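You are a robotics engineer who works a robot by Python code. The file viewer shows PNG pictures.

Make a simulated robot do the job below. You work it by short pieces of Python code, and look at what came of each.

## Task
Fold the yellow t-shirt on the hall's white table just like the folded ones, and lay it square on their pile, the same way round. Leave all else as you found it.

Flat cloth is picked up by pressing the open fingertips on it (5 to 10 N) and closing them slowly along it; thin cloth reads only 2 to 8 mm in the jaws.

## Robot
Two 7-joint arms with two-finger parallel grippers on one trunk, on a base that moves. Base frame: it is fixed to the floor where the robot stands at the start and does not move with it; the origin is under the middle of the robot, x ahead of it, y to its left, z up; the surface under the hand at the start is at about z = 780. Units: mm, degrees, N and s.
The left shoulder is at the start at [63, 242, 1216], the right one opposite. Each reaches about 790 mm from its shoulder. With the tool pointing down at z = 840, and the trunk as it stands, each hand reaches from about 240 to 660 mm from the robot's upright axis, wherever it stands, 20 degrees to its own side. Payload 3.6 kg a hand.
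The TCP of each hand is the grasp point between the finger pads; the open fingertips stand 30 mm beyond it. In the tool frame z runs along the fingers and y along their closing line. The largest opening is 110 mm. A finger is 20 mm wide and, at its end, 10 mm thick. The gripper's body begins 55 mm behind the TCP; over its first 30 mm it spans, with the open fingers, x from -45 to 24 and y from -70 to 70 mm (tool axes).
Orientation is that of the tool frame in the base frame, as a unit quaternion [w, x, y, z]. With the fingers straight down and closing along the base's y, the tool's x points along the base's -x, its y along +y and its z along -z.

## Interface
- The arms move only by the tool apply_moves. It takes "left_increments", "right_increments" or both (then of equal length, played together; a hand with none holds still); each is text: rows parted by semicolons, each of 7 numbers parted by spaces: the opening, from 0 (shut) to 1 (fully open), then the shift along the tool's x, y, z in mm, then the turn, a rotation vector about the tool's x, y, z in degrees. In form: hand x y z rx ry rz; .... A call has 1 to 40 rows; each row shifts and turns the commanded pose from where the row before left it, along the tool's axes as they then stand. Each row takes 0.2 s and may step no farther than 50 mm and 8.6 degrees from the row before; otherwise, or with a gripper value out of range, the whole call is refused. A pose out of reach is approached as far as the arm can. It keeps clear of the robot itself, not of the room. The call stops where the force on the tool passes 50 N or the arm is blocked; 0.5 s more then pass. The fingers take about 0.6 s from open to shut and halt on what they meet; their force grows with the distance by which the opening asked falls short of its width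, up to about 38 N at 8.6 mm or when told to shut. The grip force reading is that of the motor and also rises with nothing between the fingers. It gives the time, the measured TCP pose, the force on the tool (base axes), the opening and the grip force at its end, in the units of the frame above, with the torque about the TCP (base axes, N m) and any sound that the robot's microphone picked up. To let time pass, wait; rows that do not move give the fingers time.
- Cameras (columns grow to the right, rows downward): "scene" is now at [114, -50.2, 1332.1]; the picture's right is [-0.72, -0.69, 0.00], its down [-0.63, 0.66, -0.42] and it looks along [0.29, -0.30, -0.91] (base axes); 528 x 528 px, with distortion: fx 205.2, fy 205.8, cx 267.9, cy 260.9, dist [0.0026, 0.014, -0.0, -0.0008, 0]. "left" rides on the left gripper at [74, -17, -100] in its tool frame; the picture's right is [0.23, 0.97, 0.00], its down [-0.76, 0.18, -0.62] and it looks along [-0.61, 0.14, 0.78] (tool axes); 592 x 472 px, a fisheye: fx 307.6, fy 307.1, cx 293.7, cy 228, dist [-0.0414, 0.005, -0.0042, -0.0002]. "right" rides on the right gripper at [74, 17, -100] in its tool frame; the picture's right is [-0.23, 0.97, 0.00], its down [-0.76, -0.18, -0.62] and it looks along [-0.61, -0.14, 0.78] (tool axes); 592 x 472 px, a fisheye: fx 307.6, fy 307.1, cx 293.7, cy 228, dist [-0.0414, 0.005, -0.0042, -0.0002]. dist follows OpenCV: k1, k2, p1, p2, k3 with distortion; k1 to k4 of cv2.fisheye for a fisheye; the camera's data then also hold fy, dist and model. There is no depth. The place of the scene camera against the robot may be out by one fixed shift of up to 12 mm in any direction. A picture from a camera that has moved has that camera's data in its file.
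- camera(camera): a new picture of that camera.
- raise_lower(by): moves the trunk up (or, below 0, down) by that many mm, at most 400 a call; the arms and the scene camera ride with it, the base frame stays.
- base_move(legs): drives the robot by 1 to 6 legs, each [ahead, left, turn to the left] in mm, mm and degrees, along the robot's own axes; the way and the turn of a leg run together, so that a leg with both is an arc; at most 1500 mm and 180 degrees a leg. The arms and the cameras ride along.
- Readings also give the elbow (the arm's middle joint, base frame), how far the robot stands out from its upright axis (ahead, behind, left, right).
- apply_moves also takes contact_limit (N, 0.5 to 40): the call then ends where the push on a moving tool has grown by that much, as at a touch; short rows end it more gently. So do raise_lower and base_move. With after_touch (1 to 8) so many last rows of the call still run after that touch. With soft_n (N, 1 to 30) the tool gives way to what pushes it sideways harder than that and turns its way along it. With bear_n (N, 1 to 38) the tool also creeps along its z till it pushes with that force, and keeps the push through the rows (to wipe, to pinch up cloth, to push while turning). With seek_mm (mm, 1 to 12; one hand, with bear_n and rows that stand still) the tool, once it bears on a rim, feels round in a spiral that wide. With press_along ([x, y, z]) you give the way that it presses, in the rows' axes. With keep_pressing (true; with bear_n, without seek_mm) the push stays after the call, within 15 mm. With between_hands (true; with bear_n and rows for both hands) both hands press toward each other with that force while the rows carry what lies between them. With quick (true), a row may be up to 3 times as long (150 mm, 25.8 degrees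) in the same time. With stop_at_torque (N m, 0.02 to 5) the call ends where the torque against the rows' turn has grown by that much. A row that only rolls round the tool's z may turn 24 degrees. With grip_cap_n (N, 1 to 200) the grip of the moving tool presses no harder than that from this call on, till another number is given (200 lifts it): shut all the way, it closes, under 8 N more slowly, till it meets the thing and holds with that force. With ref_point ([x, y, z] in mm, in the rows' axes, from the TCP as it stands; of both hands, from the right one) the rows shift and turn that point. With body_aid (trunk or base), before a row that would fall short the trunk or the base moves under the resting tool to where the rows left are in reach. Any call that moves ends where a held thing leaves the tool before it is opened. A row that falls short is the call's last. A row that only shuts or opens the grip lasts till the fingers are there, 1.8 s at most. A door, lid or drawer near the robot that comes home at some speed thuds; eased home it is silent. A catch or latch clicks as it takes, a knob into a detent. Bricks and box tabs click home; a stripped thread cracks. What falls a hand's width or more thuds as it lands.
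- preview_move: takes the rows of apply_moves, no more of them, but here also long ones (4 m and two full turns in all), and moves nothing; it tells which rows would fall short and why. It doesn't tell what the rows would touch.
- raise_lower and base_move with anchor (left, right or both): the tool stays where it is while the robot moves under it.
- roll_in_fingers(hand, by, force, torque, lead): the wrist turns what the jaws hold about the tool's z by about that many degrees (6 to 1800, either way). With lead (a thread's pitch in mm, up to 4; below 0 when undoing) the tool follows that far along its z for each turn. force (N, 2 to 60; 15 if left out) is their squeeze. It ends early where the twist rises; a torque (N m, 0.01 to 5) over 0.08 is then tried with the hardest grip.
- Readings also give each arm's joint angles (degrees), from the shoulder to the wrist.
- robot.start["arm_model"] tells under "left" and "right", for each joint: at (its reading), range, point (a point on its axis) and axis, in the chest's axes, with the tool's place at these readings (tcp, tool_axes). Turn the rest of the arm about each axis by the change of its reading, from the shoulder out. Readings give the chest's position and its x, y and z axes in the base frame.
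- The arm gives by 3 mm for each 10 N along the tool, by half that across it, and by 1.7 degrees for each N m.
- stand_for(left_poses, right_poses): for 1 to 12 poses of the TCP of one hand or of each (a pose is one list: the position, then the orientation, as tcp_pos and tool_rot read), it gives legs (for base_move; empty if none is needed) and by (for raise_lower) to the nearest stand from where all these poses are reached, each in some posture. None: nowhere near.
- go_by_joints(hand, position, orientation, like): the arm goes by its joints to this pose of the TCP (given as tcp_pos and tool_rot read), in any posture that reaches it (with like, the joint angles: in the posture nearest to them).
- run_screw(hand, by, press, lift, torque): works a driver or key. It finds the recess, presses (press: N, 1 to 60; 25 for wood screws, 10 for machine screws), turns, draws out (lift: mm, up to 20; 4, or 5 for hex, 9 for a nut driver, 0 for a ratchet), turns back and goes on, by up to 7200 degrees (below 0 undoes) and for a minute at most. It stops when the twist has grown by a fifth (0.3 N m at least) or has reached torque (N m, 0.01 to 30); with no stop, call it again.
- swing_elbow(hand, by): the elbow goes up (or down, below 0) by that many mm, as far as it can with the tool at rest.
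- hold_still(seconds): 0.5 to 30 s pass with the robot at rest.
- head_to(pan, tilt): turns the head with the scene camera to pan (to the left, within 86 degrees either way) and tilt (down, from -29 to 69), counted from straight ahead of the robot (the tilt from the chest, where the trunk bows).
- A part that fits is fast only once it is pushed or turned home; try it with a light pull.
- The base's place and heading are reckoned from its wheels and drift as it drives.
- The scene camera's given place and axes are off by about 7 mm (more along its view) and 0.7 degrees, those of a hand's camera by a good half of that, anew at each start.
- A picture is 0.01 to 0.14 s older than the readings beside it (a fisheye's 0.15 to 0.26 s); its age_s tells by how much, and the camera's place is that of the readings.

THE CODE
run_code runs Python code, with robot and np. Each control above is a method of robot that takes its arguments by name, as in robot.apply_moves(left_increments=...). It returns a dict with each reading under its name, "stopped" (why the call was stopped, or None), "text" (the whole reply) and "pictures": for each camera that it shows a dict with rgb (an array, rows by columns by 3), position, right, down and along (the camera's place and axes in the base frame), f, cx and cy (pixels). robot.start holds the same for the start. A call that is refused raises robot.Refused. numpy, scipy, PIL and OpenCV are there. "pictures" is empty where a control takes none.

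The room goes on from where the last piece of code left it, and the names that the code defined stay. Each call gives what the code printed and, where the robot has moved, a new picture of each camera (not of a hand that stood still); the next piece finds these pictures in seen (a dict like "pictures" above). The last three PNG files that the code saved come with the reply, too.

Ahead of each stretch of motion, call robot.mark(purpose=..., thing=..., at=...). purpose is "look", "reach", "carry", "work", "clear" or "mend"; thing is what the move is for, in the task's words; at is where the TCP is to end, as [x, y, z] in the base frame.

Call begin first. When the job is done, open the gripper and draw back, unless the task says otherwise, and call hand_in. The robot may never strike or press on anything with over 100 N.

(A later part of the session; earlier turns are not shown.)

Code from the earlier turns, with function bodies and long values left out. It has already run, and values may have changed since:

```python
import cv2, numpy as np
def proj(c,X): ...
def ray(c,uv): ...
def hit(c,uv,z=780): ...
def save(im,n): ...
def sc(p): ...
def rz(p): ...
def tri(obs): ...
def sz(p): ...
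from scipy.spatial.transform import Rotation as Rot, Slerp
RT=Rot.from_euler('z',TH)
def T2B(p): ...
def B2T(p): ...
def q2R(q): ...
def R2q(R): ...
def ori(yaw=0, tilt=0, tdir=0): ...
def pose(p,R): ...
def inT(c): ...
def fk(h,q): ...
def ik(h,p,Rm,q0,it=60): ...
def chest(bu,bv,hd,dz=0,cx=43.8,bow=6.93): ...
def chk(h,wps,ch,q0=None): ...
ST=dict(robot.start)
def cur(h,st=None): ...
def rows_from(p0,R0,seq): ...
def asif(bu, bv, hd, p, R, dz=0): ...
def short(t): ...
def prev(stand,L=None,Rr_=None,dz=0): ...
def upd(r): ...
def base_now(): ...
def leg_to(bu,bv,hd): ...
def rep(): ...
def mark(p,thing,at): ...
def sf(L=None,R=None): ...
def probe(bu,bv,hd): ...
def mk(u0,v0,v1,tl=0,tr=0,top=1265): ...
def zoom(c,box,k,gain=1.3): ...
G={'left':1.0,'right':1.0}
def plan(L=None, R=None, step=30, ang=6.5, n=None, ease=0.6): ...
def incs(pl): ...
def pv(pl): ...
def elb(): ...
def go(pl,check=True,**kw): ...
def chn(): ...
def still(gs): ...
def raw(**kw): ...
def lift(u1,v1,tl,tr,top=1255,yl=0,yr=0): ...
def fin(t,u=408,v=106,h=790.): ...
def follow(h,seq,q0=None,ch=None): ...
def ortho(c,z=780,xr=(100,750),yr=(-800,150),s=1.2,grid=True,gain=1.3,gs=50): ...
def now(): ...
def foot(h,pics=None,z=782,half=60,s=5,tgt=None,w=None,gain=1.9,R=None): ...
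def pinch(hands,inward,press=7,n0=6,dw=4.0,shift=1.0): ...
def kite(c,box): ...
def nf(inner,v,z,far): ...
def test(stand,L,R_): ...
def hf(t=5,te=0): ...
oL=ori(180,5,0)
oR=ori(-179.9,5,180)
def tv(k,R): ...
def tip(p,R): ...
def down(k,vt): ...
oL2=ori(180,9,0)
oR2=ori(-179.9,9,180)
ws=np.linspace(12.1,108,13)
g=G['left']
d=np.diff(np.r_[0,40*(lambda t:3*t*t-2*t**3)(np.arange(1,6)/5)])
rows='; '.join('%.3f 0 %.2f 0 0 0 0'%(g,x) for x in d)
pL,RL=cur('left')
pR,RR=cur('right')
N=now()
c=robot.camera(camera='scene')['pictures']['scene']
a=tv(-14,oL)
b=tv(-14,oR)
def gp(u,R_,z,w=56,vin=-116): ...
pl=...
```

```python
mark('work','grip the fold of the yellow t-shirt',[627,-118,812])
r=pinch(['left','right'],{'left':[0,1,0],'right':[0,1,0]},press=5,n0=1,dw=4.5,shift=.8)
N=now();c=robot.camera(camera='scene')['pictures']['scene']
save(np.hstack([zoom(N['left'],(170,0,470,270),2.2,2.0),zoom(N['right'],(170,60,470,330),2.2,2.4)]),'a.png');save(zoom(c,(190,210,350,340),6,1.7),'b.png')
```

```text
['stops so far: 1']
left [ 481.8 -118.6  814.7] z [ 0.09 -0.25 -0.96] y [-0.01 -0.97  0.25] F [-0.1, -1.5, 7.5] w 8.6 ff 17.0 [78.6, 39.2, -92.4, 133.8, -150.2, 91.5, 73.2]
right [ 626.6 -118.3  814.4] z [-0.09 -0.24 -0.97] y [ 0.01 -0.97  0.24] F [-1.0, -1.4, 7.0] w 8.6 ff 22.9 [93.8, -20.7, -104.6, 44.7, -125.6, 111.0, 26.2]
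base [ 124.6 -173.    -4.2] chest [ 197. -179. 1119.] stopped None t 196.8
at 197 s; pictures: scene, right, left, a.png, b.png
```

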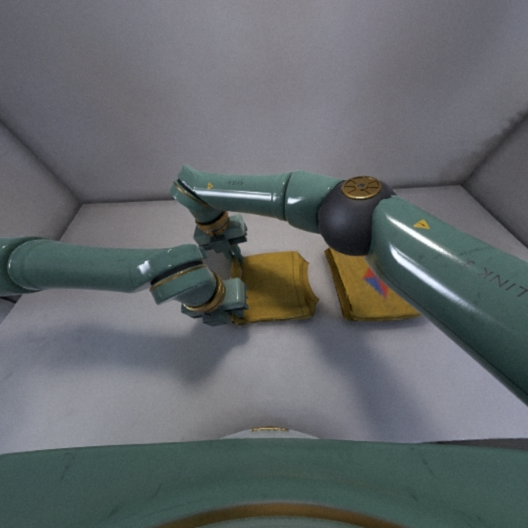

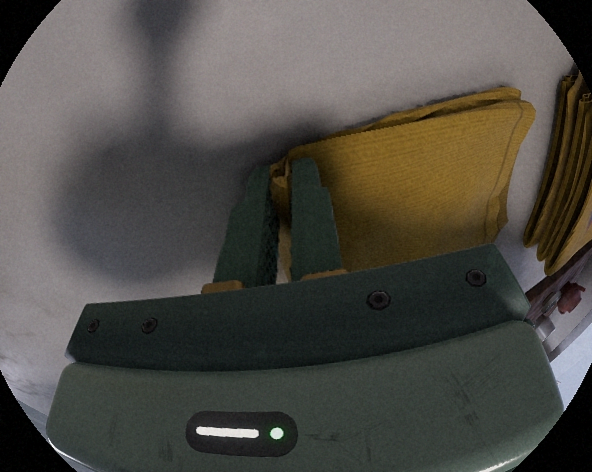

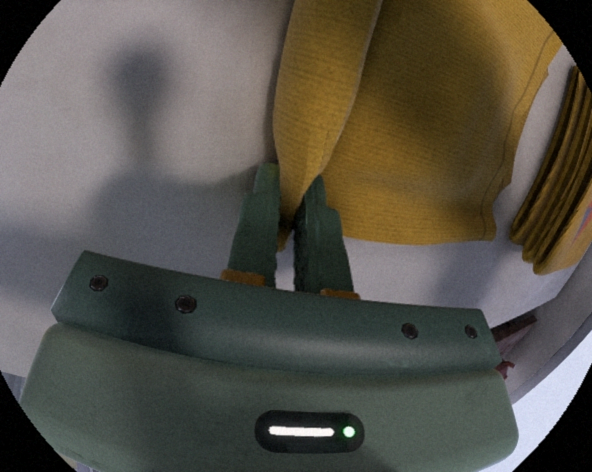

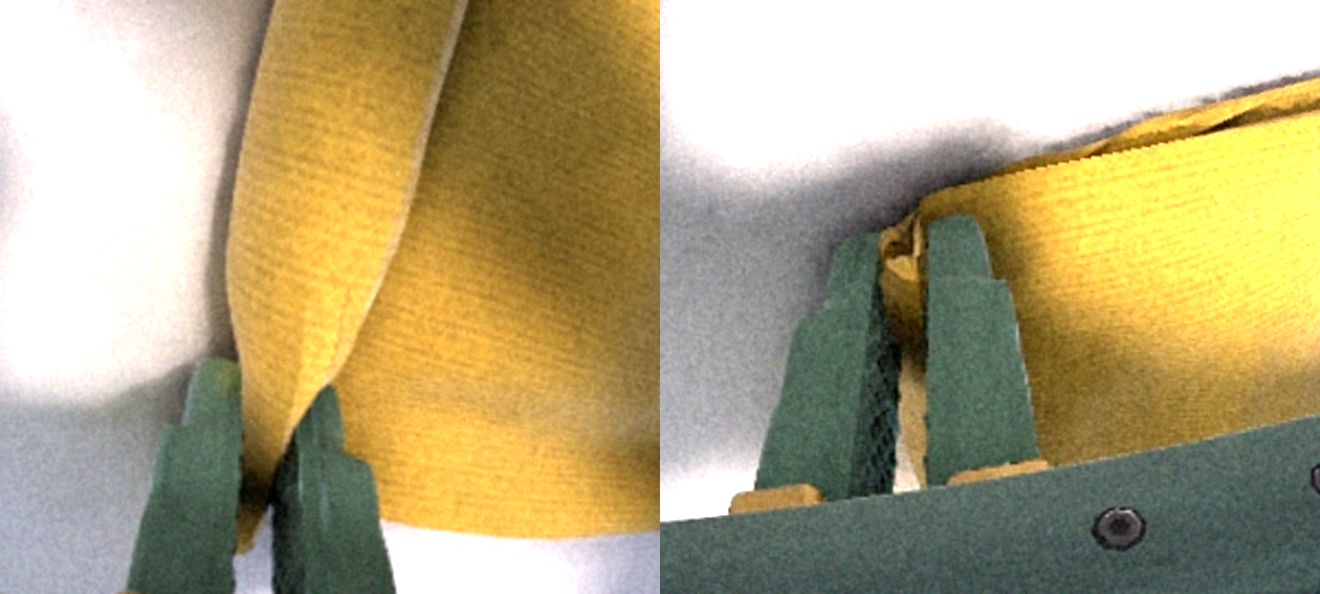

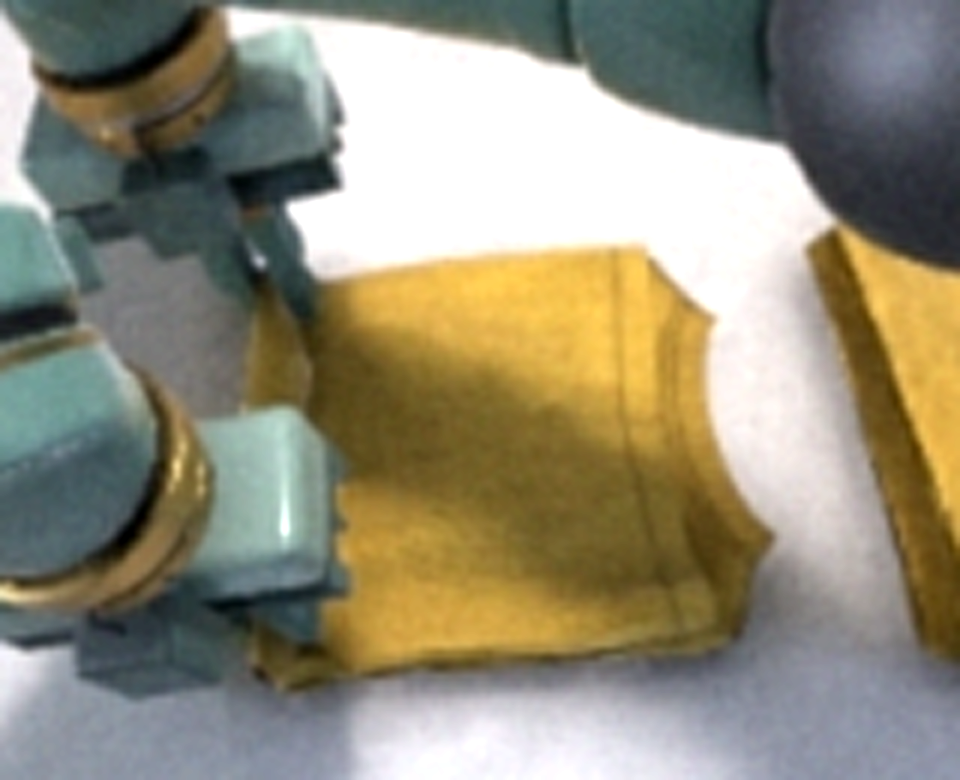

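```python
def Tr(ax,k): return RT*Rot.from_euler(ax,k,degrees=True)*RT.inv()
def pair(u,v,z,th,k,half=69.8):
    # middle of the fingertips, turn of the pair about the vertical, lean of the fingers toward the hanging end
    d=Rot.from_euler('z',th,degrees=True).apply([half,0,0]);m=np.array([u,v,z],float)
    a=Tr('z',th)*tv(k,oL);b=Tr('z',th)*tv(k,oR)
    return (tip(m-d,a),a,0),(tip(m+d,b),b,0)
def pp(ws,**kw):
    x=[pair(*w) for w in ws];return plan([a for a,b in x],[b for a,b in x],**kw)
for h in('left','right'): p,R=cur(h);print(h,(p+30*RT.inv().apply(R.apply([0,0,1]))).round(1))
lift=pp([(554,-140,830,0,-14),(554,-185,930,0,-8),(556,-215,1055,0,0)],step=20);pv(lift)
lay=[(690,-456,1045,-90,0),(600,-456,962,-90,14),(520,-456,888,-90,30),(472,-456,840,-90,40)]
for st in[(95,-160,-28),(80,-160,-25),(105,-160,-35),(70,-150,-30)]:
    hd=st[2]-base_now()[2];c0=np.array(list(st[:2])+[0])+Rot.from_euler('z',hd,degrees=True).apply([556-base_now()[0],-215-base_now()[1],0])
    x=[pair(c0[0],c0[1],1055,hd,0),pair((c0[0]+690)/2,(c0[1]-456)/2,1055,(hd-90)/2,0)]+[pair(*w) for w in lay]
    print(c0.round());test(st,[a for a,b in x],[b for a,b in x])
```

```text
left [ 484.5 -126.1  785.8]
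right [ 623.9 -125.6  785.4]
18 rows: every row is in reach
[ 473. -373.    0.]
(95, -160, -28) elbow max v -59.0
22 rows: right hand would fall short: row 12, 13, 14, 15 (row 12: the arm is stretched; short by 20.0 mm and 5.0 degrees; another posture of the arm reaches the last pose)
[ 468. -352.    0.]
(80, -160, -25) elbow max v -48.0
22 rows: right hand would fall short: row 12, 13, 14, 15, 16 (row 12: the arm is stretched; short by 20.0 mm and 6.0 degrees; another posture of the arm reaches the last pose)
[ 454. -417.    0.]
(105, -160, -35) elbow max v -79.0
21 rows: right hand would fall short: row 11, 12, 13, 14, 15 (row 11: the arm is stretched; short by 23.0 mm and 6.0 degrees; another posture of the arm reaches the last pose)
[ 440. -376.    0.]
(70, -150, -30) elbow max v -59.0
22 rows: right hand would fall short: row 11, 12, 13, 14, 15, 16 (row 11: the arm is stretched; short by 16.0 mm and 4.0 degrees; another posture of the arm reaches the last pose)
at 197 s; pictures: scene
```

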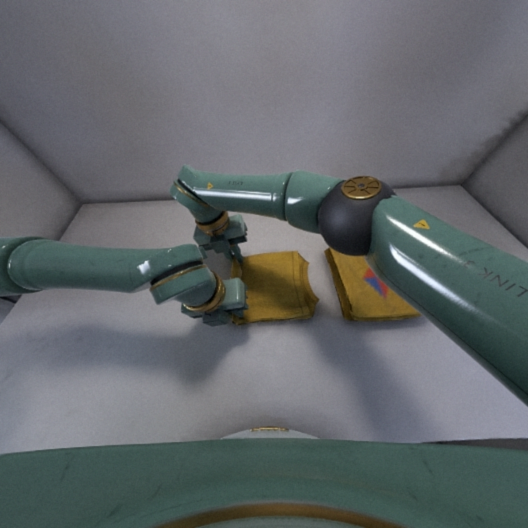

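```python
for st,k0 in[((120,-168,-20),12),((110,-165,-22),15),((120,-168,-25),12),((100,-165,-20),18)]:
    lay=[(690,-456,1045,-90,k0),(600,-456,962,-90,k0+8),(520,-456,888,-90,32),(472,-456,840,-90,38)]
    hd=st[2]-base_now()[2];c0=np.array(list(st[:2])+[0])+Rot.from_euler('z',hd,degrees=True).apply([556-base_now()[0],-215-base_now()[1],0])
    x=[pair(c0[0],c0[1],1055,hd,0),pair((c0[0]+690)/2-20,(c0[1]-456)/2,1055,(hd-90)/2,k0/2)]+[pair(*w) for w in lay]
    print(c0.round(),k0);test(st,[a for a,b in x],[b for a,b in x])
```

```text
[ 524. -326.    0.] 12
(120, -168, -20) elbow max v -49.0
23 rows: every row is in reach
[ 508. -337.    0.] 15
(110, -165, -22) elbow max v -59.0
23 rows: every row is in reach
[ 508. -360.    0.] 12
(120, -168, -25) elbow max v -69.0
22 rows: every row is in reach
[ 504. -323.    0.] 18
(100, -165, -20) elbow max v -50.0
23 rows: every row is in reach
at 197 s; pictures: scene
```

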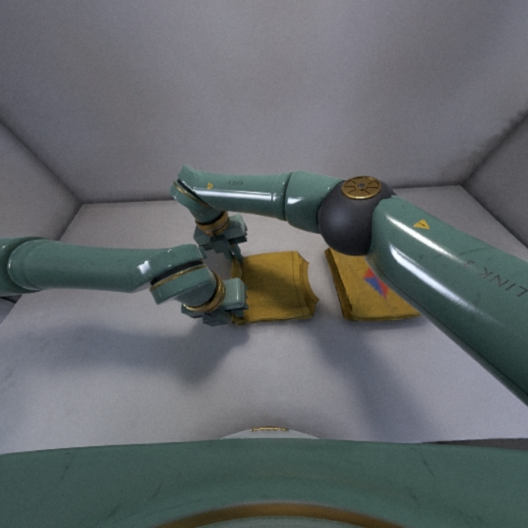

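```python
mark('carry','folded yellow t-shirt',[450,-526,865])
r=go(pp([(554,-140,830,0,-14),(554,-180,930,0,-8),(556,-205,1058,0,0)],step=20))
if r and not r['stopped'] and min(ST['left_grip_width'],ST['right_grip_width'])>5:
    l=leg_to(112,-165,-22);print(l)
    r=upd(robot.base_move(legs=[l]));print(r['text'][-80:]);rep();elb()
N=now();c=robot.camera(camera='scene')['pictures']['scene'];P14=dict(N,scene=c)
save(zoom(c,(140,150,420,400),4,1.7),'a.png')
```

```text
18 rows: every row is in reach
["left joints allow a turn about the tool's z of: [240.0, -130.0]", "right joints allow a turn about the tool's z of: [170.0, -190.0]", 'stops so far: 1']
left [ 485.7 -207.8 1084.3] z [ 0.08  0.01 -1.  ] y [ 0.01 -1.   -0.01] F [0.0, 0.1, -0.5] w 7.8 ff 14.7 [119.6, 10.2, -75.6, 110.2, -117.4, 127.3, 62.5]
right [ 627.9 -205.6 1085.2] z [-0.09  0.   -1.  ] y [-0. -1. -0.] F [-0.3, 0.0, -0.2] w 8.2 ff 22.0 [121.7, 6.2, -88.2, 72.4, -113.0, 126.7, 19.7]
base [ 124.6 -173.    -4.2] chest [ 198. -179. 1119.] stopped None t 200.9
elbows [ 532.   67. 1214.] [ 494. -447. 1220.]
[-14.2, 5.0, -17.8]
-0.0007], [0.1541, -0.1509, 0.9765]]
head pan, tilt: [0.0, 55.0]
stops so far: 1
left [ 446.  -307.6 1084. ] z [ 0.08 -0.01 -1.  ] y [-0.3  -0.96 -0.01] F [0.3, -0.2, -0.2] w 7.8 ff 15.7 [119.6, 10.2, -75.6, 110.2, -117.5, 127.3, 62.6]
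right [ 582.3 -349.1 1084.7] z [-0.08  0.03 -1.  ] y [-0.3  -0.95 -0.  ] F [0.4, 0.7, -0.5] w 8.2 ff 21.5 [121.7, 6.2, -88.1, 72.4, -113.0, 126.6, 19.7]
base [ 109.4 -165.6  -22. ] chest [ 181. -193. 1119.] stopped None t 202.4
elbows [ 573.  -62. 1214.] [ 380. -539. 1219.]
at 203 s; pictures: scene, right, left, a.png
```

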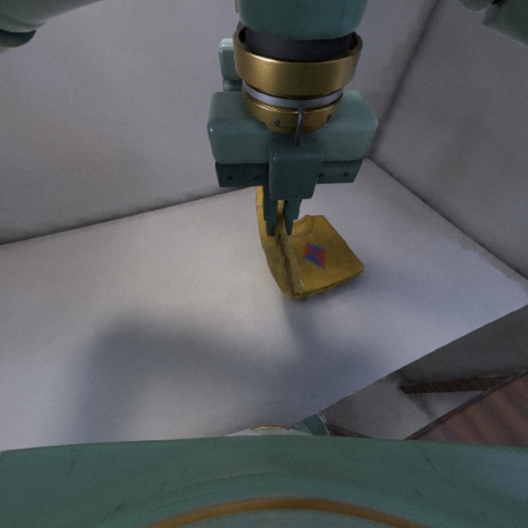

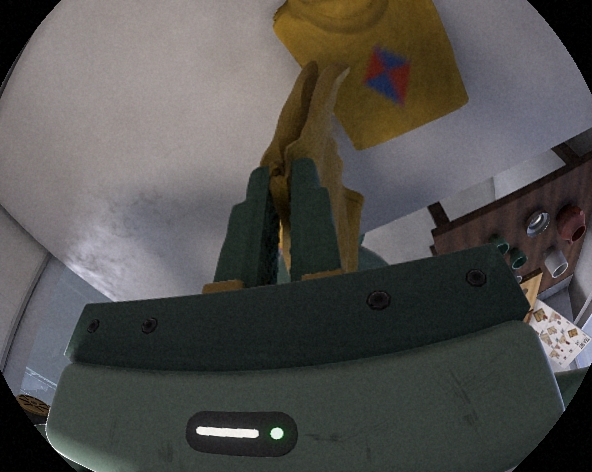

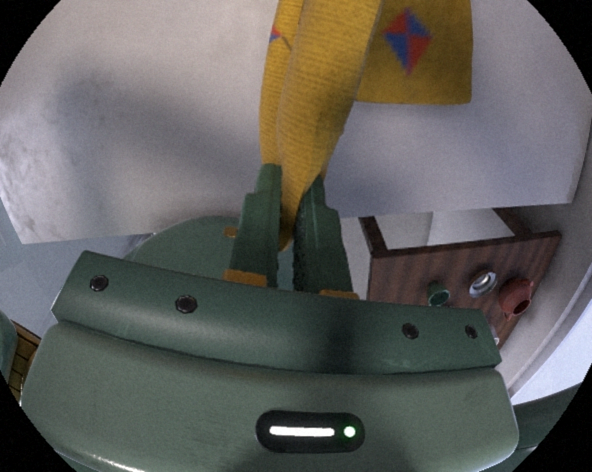

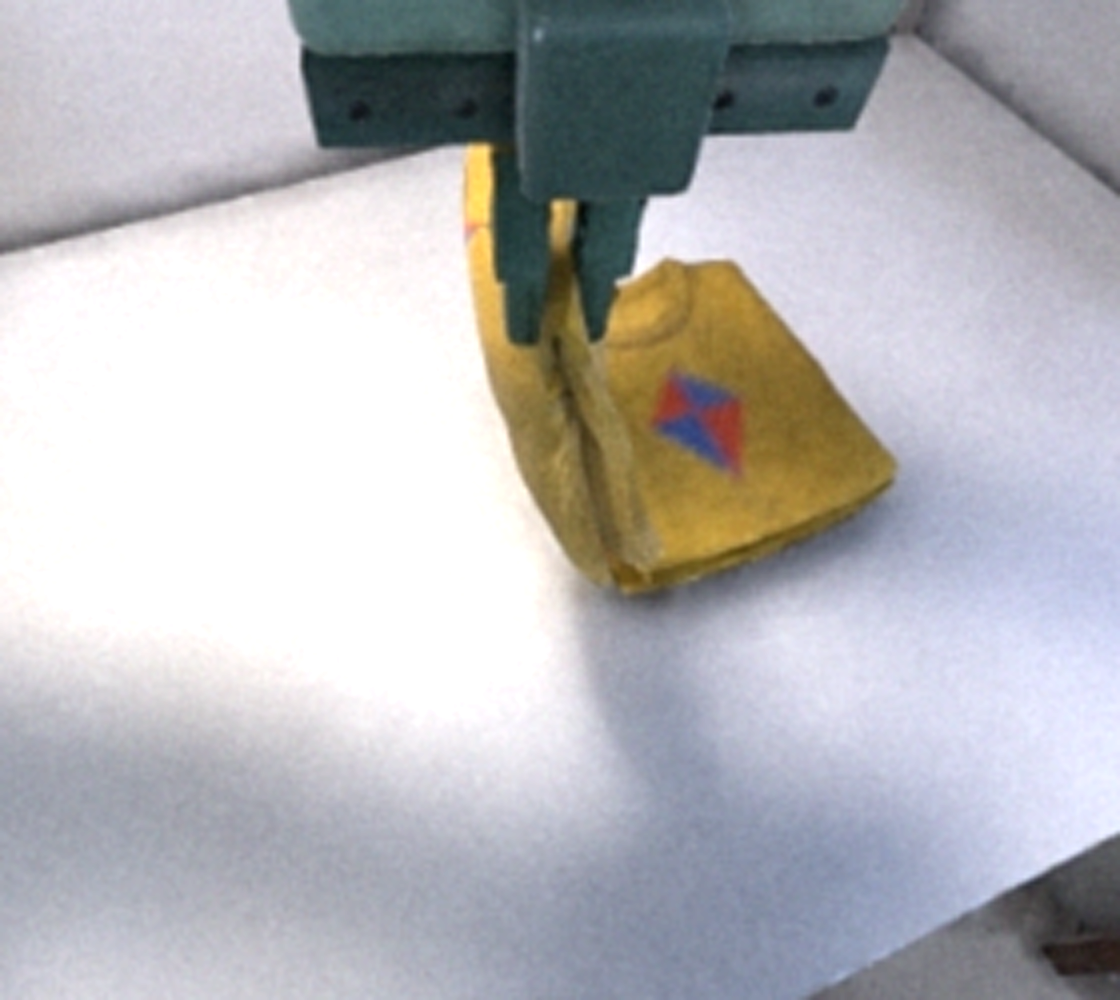

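```python
save(np.hstack([ortho(inT(P14[k]),z=829,xr=(400,700),yr=(-580,-340),s=1.8,gain=1.8,gs=20) for k in('scene','left','right')]),'a.png')
r=go(pp([(590,-400,1056,-56,7),(682,-456,1052,-90,15)],step=18,ang=5))
N=now();c=robot.camera(camera='scene')['pictures']['scene'];P15=dict(N,scene=c)
save(zoom(c,(200,90,440,330),4,1.7),'b.png')
```

```text
19 rows: every row is in reach
["left joints allow a turn about the tool's z of: [130.0, -230.0]", "right joints allow a turn about the tool's z of: [110.0, -250.0]", 'stops so far: 1']
left [ 673.4 -384.5 1081. ] z [ 0.26 -0.09 -0.96] y [-0.97 -0.   -0.26] F [0.3, 0.5, -0.3] w 7.8 ff 14.2 [124.9, 4.5, -97.7, 65.2, -114.7, 105.6, -42.2]
right [ 673.9 -528.6 1080.7] z [ 0.26  0.09 -0.96] y [-0.97 -0.01 -0.26] F [-0.2, 0.1, -0.3] w 7.8 ff 19.5 [113.5, 19.5, -80.0, 59.2, -124.3, 111.5, 71.6]
base [ 109.3 -165.7  -22. ] chest [ 181. -194. 1119.] stopped None t 208.9
elbows [ 556.  -88. 1232.] [ 355. -607. 1179.]
at 209 s; pictures: scene, right, left, a.png, b.png
```

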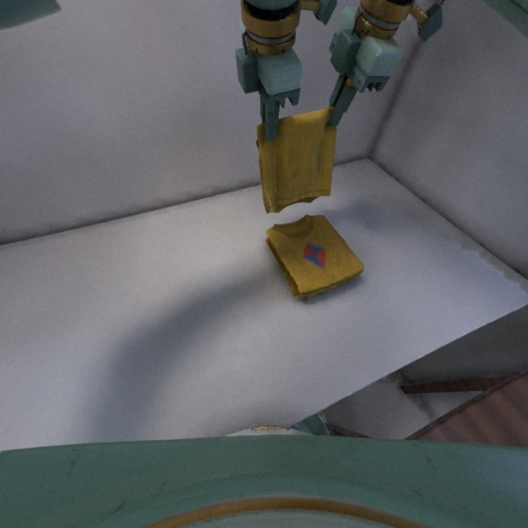

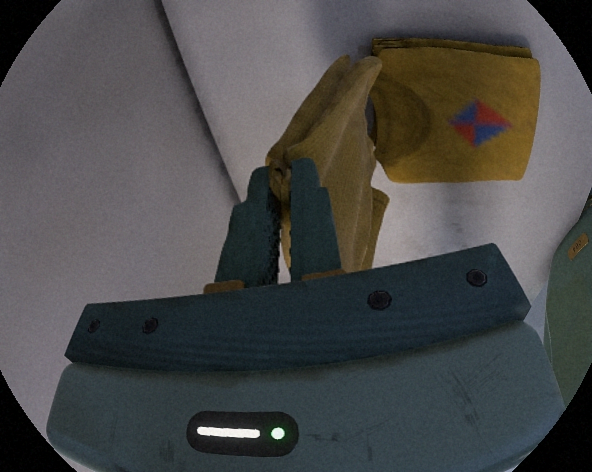

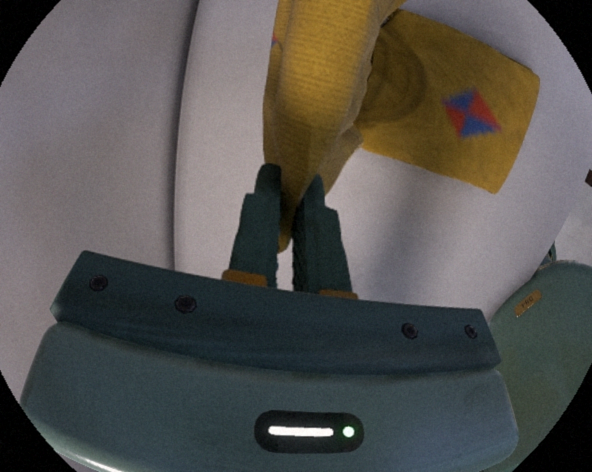

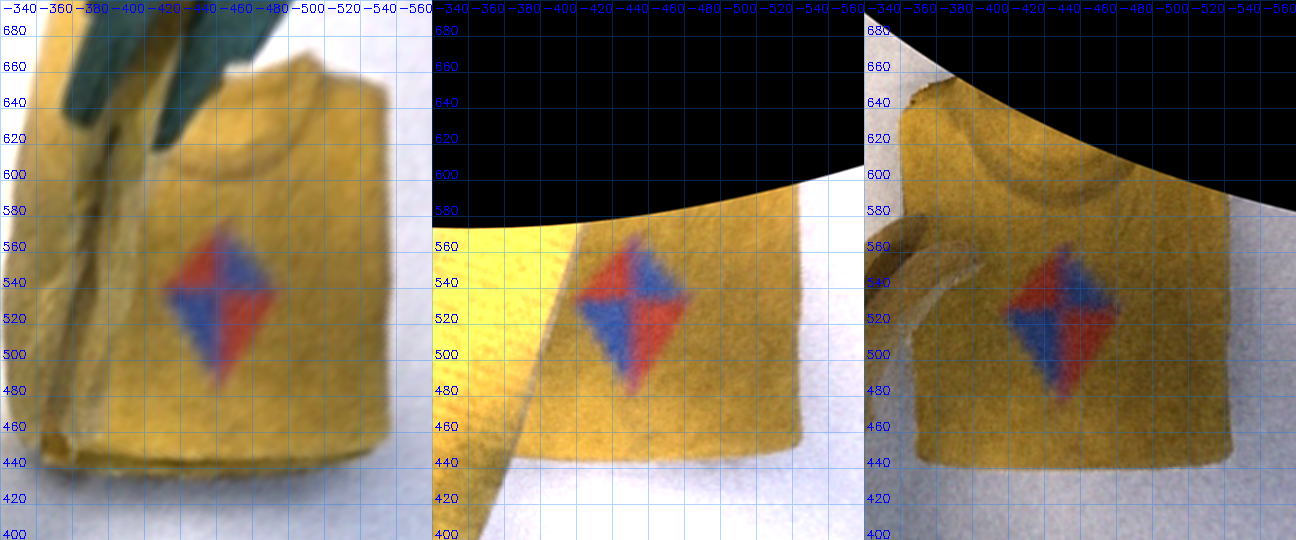

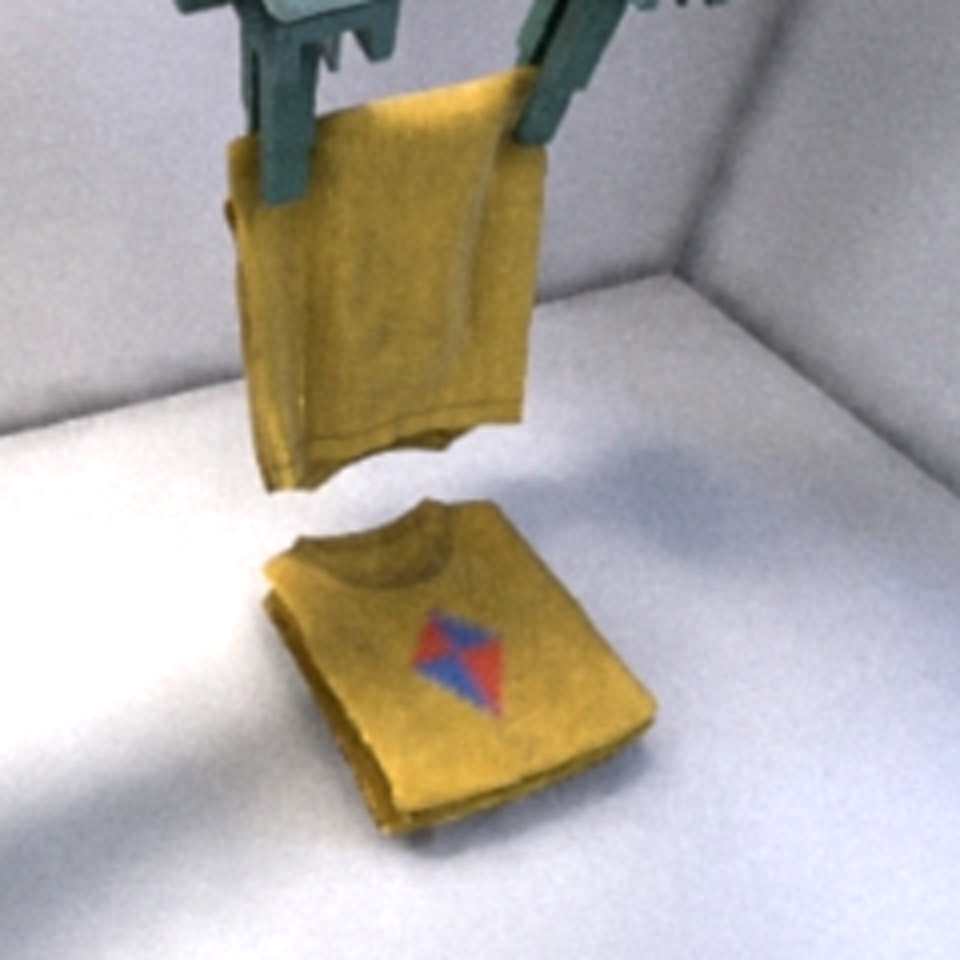

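```python
S_=inT(P15['scene']);R_=inT(P15['right']);L_=inT(P15['left'])
print('hem right corner',tri([(S_,(329.7,194.8)),(R_,(378,57))]))
def hit_u(c,uv,u):
    d=ray(c,uv);o=np.array(c['position']);return o+d*((u-o[0])/d[:,0])[:,None]
for u in(670,685,700): print(u,hit_u(S_,[(329.7,194.8),(267.3,212.3),(278,212),(310.8,201.7),(257,126),(336,126)],u).round().tolist())
save(np.hstack([ortho(inT(P15[k]),z=829,xr=(400,720),yr=(-580,-340),s=1.8,gain=1.8,gs=20) for k in('scene','left','right')]),'a.png')
save(np.hstack([zoom(P15['right'],(240,20,420,290),3,2.2),zoom(P15['left'],(240,0,420,270),3,2.0)]),'b.png')
```

```text
hem right corner (array([ 640.03229336, -549.88653498,  907.1532347 ]), [np.float64(0.1), np.float64(0.3)])
670 [[670.0, -576.0, 879.0], [670.0, -388.0, 877.0], [670.0, -419.0, 868.0], [670.0, -518.0, 873.0], [670.0, -369.0, 1082.0], [670.0, -540.0, 1056.0]]
685 [[685.0, -590.0, 864.0], [685.0, -394.0, 863.0], [685.0, -426.0, 854.0], [685.0, -529.0, 858.0], [685.0, -374.0, 1075.0], [685.0, -552.0, 1049.0]]
700 [[700.0, -603.0, 850.0], [700.0, -400.0, 849.0], [700.0, -433.0, 839.0], [700.0, -540.0, 843.0], [700.0, -380.0, 1069.0], [700.0, -564.0, 1041.0]]
at 209 s; pictures: a.png, b.png
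```

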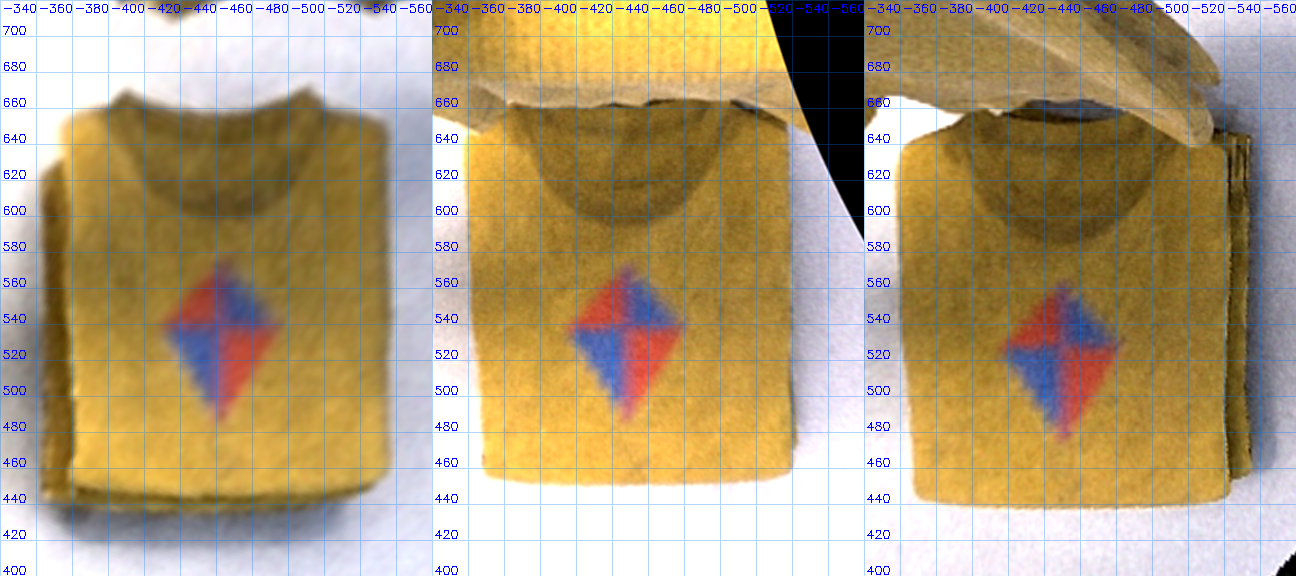

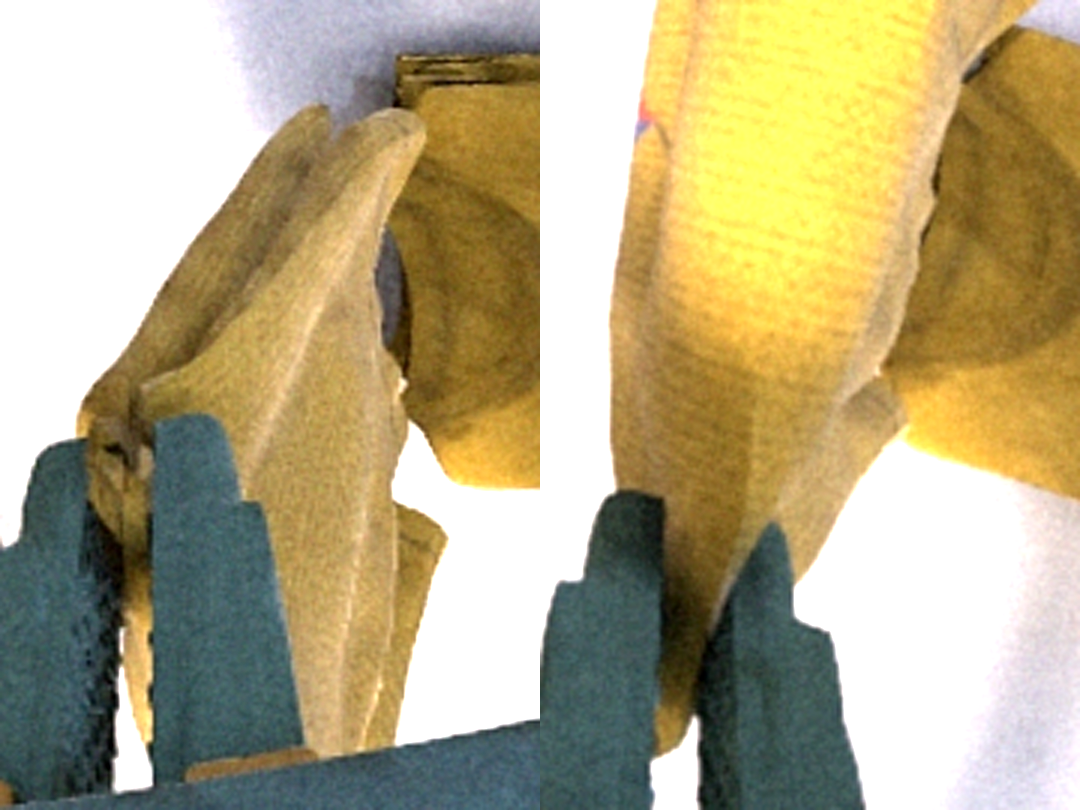

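```python
ws=[(708,-454,1018,-90,21),(688,-453,989,-90,22),(640,-453,966,-90,25),(570,-453,920,-90,30),(515,-453,878,-90,35)]
r=go(pp(ws,step=14,ang=5))
N=now();c=robot.camera(camera='scene')['pictures']['scene'];P16=dict(N,scene=c)
save(zoom(c,(230,160,430,340),5,1.7),'b.png')
save(np.hstack([ortho(inT(P16[k]),z=836,xr=(400,740),yr=(-580,-340),s=1.8,gain=1.8,gs=20) for k in('scene','left','right')]),'a.png')
```

```text
26 rows: every row is in reach
["left joints allow a turn about the tool's z of: [210.0, -170.0]", "right joints allow a turn about the tool's z of: [80.0, -330.0]", 'stops so far: 1']
left [ 497.1 -380.3  902.8] z [ 0.57 -0.09 -0.82] y [-0.82  0.   -0.57] F [0.7, 0.3, 0.7] w 7.8 ff 14.7 [114.9, -6.5, -109.9, 107.3, -146.4, 106.0, 13.7]
right [ 498.  -523.8  901.9] z [ 0.57  0.08 -0.82] y [-0.82  0.01 -0.57] F [-0.1, 0.2, 0.0] w 7.8 ff 19.8 [73.3, 59.4, -69.0, 129.7, -148.7, 80.0, 114.6]
base [ 109.3 -165.7  -22. ] chest [ 180. -194. 1119.] stopped None t 214.8
elbows [ 545. -147. 1172.] [ 166. -723. 1036.]
at 215 s; pictures: scene, right, left, b.png, a.png
```

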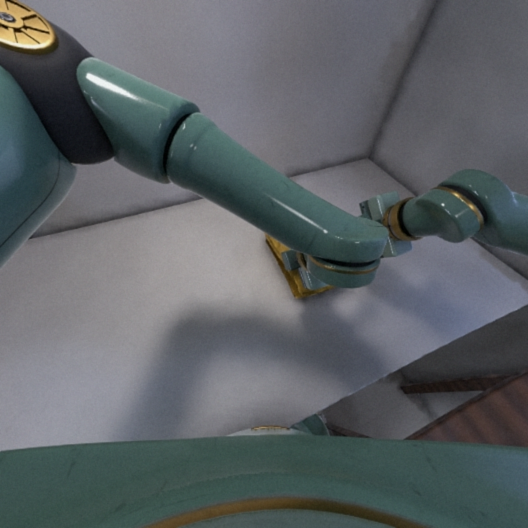

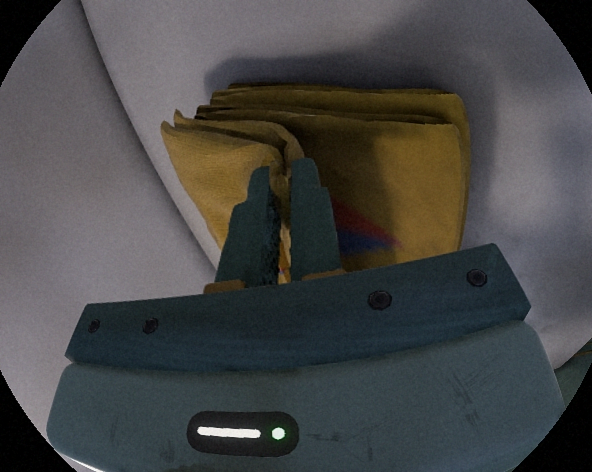

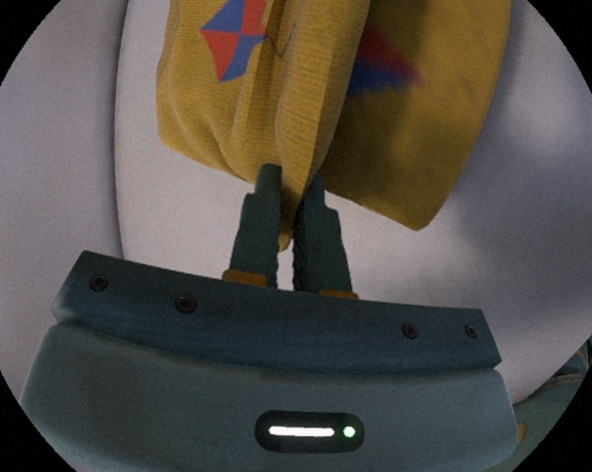

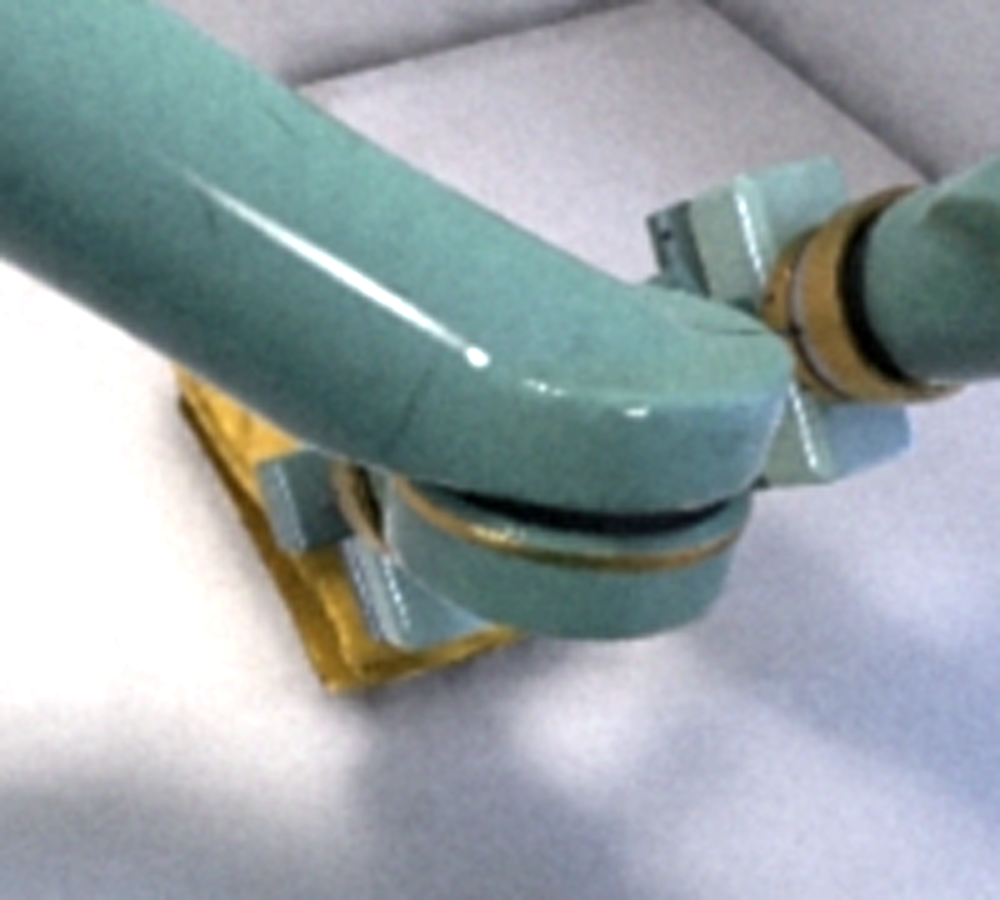

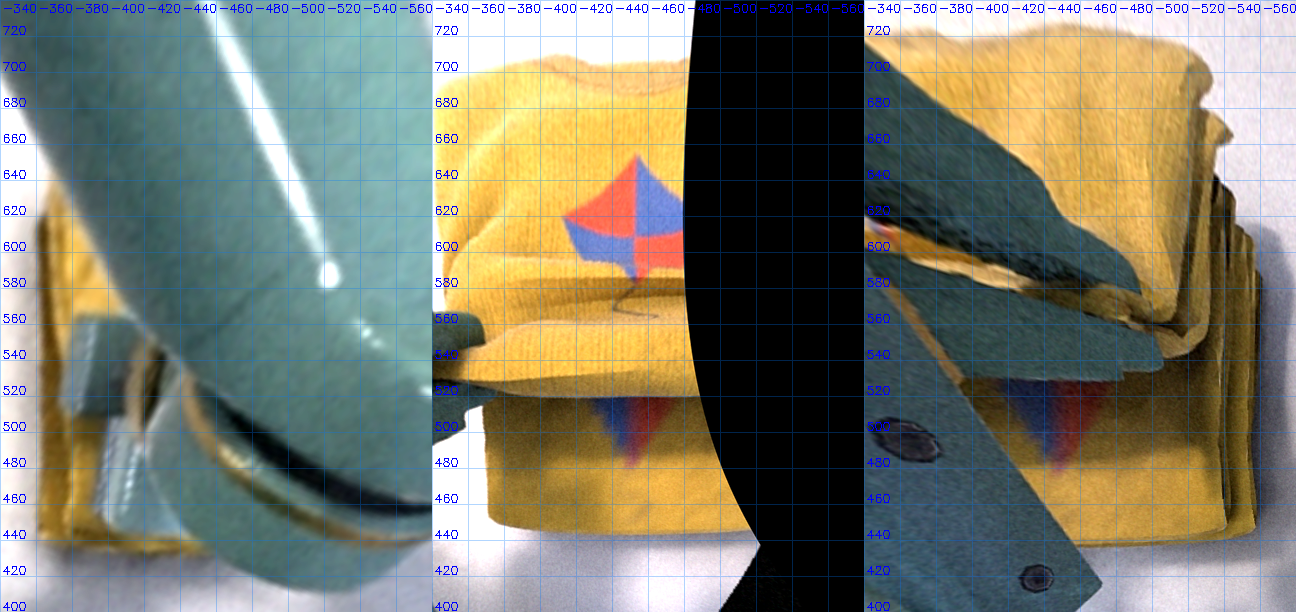

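```python
for k in(56,50,44,38):
    pl=pp([(492,-452.5,860,-90,(35+k)/2),(475,-452,847,-90,k)],step=8,ang=3.5)
    if pv(pl): print(k);KT=k;r=go(pl,check=False);break
N=now();c=robot.camera(camera='scene')['pictures']['scene'];P17=dict(N,scene=c)
save(np.hstack([zoom(N['right'],(130,50,450,300),2.2,2.1),zoom(N['left'],(120,0,440,250),2.2,1.9)]),'b.png')
save(np.hstack([ortho(inT(P17[k]),z=840,xr=(400,740),yr=(-580,-340),s=1.8,gain=1.8,gs=20) for k in('scene','left','right')]),'a.png')
```

```text
10 rows: left hand would fall short: row 9, 10 (row 9: joint 2, 5 at its end (1 is at the shoulder); short by 3.0 mm and 1.0 degrees; another posture of the arm reaches the last pose)
right hand would fall short: row 7, 8, 9 (row 7: joint 5 at its end (1 is at the shoulder); short by 8.0 mm and 3.0 degrees; another posture of the arm reaches the last pose)
9 rows: right hand would fall short: row 7, 8 (row 7: joint 5 at its end (1 is at the shoulder); short by 5.0 mm and 1.0 degrees; another posture of the arm reaches the last pose)
9 rows: every row is in reach
44
["left joints allow a turn about the tool's z of: [200.0, -150.0]", "right joints allow a turn about the tool's z of: [70.0, -300.0]", 'stops so far: 1']
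left [ 454.8 -379.5  870.7] z [ 0.7  -0.09 -0.71] y [-0.71 -0.   -0.7 ] F [2.7, 0.5, 7.0] w 8.2 ff 16.6 [113.9, -19.2, -117.2, 107.1, -154.0, 114.5, 22.7]
right [ 454.5 -524.3  871.1] z [ 0.7   0.09 -0.71] y [-0.71 -0.01 -0.7 ] F [1.3, -1.7, 6.0] w 8.2 ff 21.1 [58.4, 69.4, -68.5, 138.8, -164.4, 63.4, 126.9]
base [ 109.4 -165.7  -21.9] chest [ 180. -193. 1120.] stopped None t 217.1
elbows [ 503. -199. 1160.] [ 100. -726. 1030.]
at 217 s; pictures: scene, right, left, b.png, a.png
```

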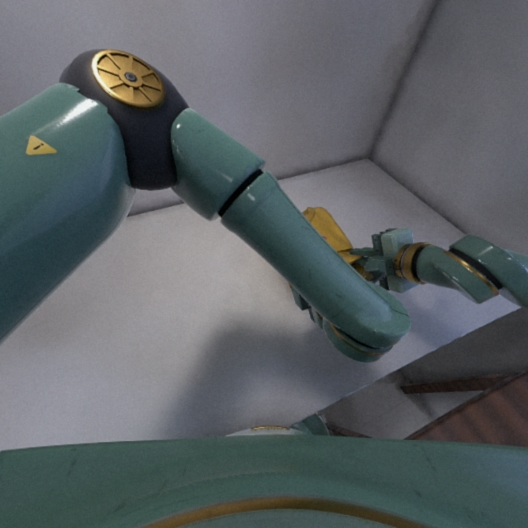

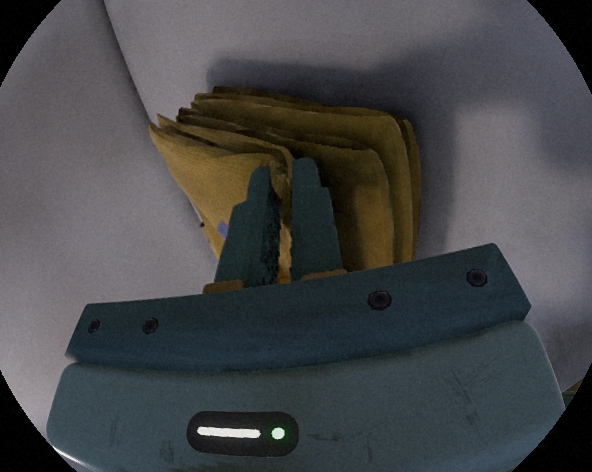

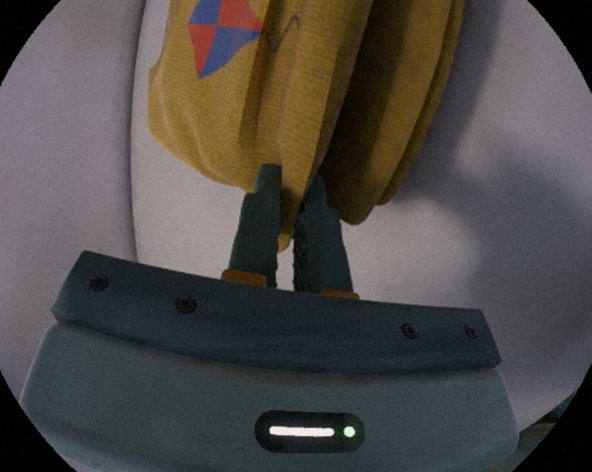

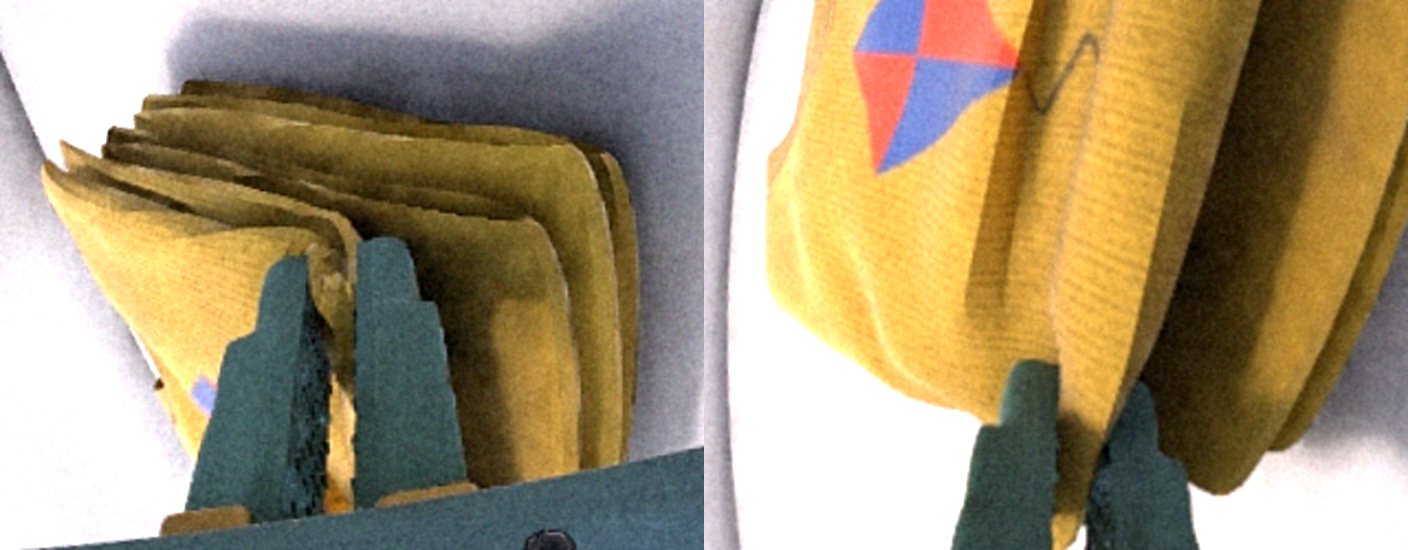

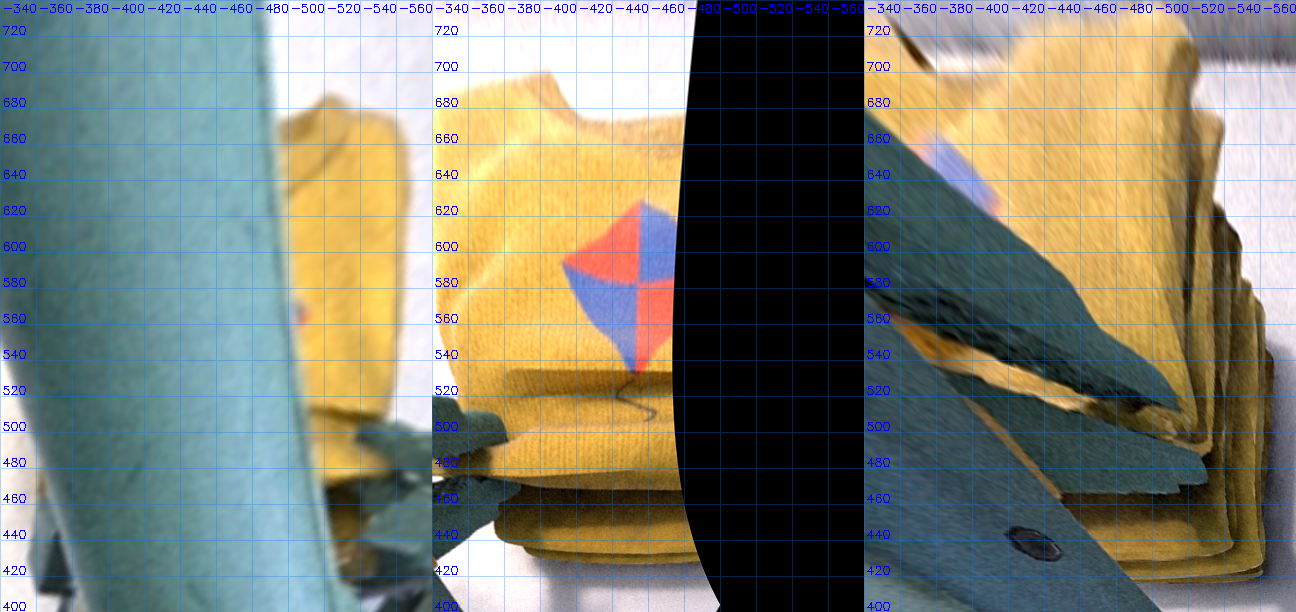

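```python
for k in(41,38,35,32):
    pl=pp([(473,-451.5,855,-90,43),(463,-449.5,854.5,-90,k)],step=4,ang=3)
    if pv(pl): print(k);KT=k;r=go(pl,check=False);break
N=now();c=robot.camera(camera='scene')['pictures']['scene'];P18=dict(N,scene=c)
save(np.hstack([zoom(N['right'],(130,50,450,300),2.2,2.1),zoom(N['left'],(120,0,440,250),2.2,1.9)]),'b.png')
save(np.hstack([ortho(inT(P18['scene']),z=848,xr=(400,720),yr=(-580,-340),s=2.2,gain=1.6,gs=20),ortho(inT(P15['scene']),z=836,xr=(400,720),yr=(-580,-340),s=2.2,gain=1.6,gs=20)]),'a.png')
```

```text
5 rows: every row is in reach
41
["left joints allow a turn about the tool's z of: [200.0, -160.0]", "right joints allow a turn about the tool's z of: [70.0, -320.0]", 'stops so far: 1']
left [ 443.3 -377.6  875.6] z [ 0.65 -0.09 -0.76] y [-0.76  0.01 -0.65] F [1.4, -1.0, 3.6] w 8.2 ff 15.7 [113.7, -17.3, -114.0, 108.9, -151.8, 113.8, 21.9]
right [ 443.2 -522.4  875.7] z [ 0.66  0.09 -0.75] y [-0.75  0.   -0.66] F [1.6, -0.3, 2.7] w 8.2 ff 20.7 [62.8, 70.4, -70.6, 140.7, -160.1, 67.4, 125.6]
base [ 109.3 -165.7  -22. ] chest [ 180. -194. 1118.] stopped None t 218.4
elbows [ 510. -193. 1159.] [ 101. -729. 1039.]
at 218 s; pictures: scene, right, left, b.png, a.png
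```

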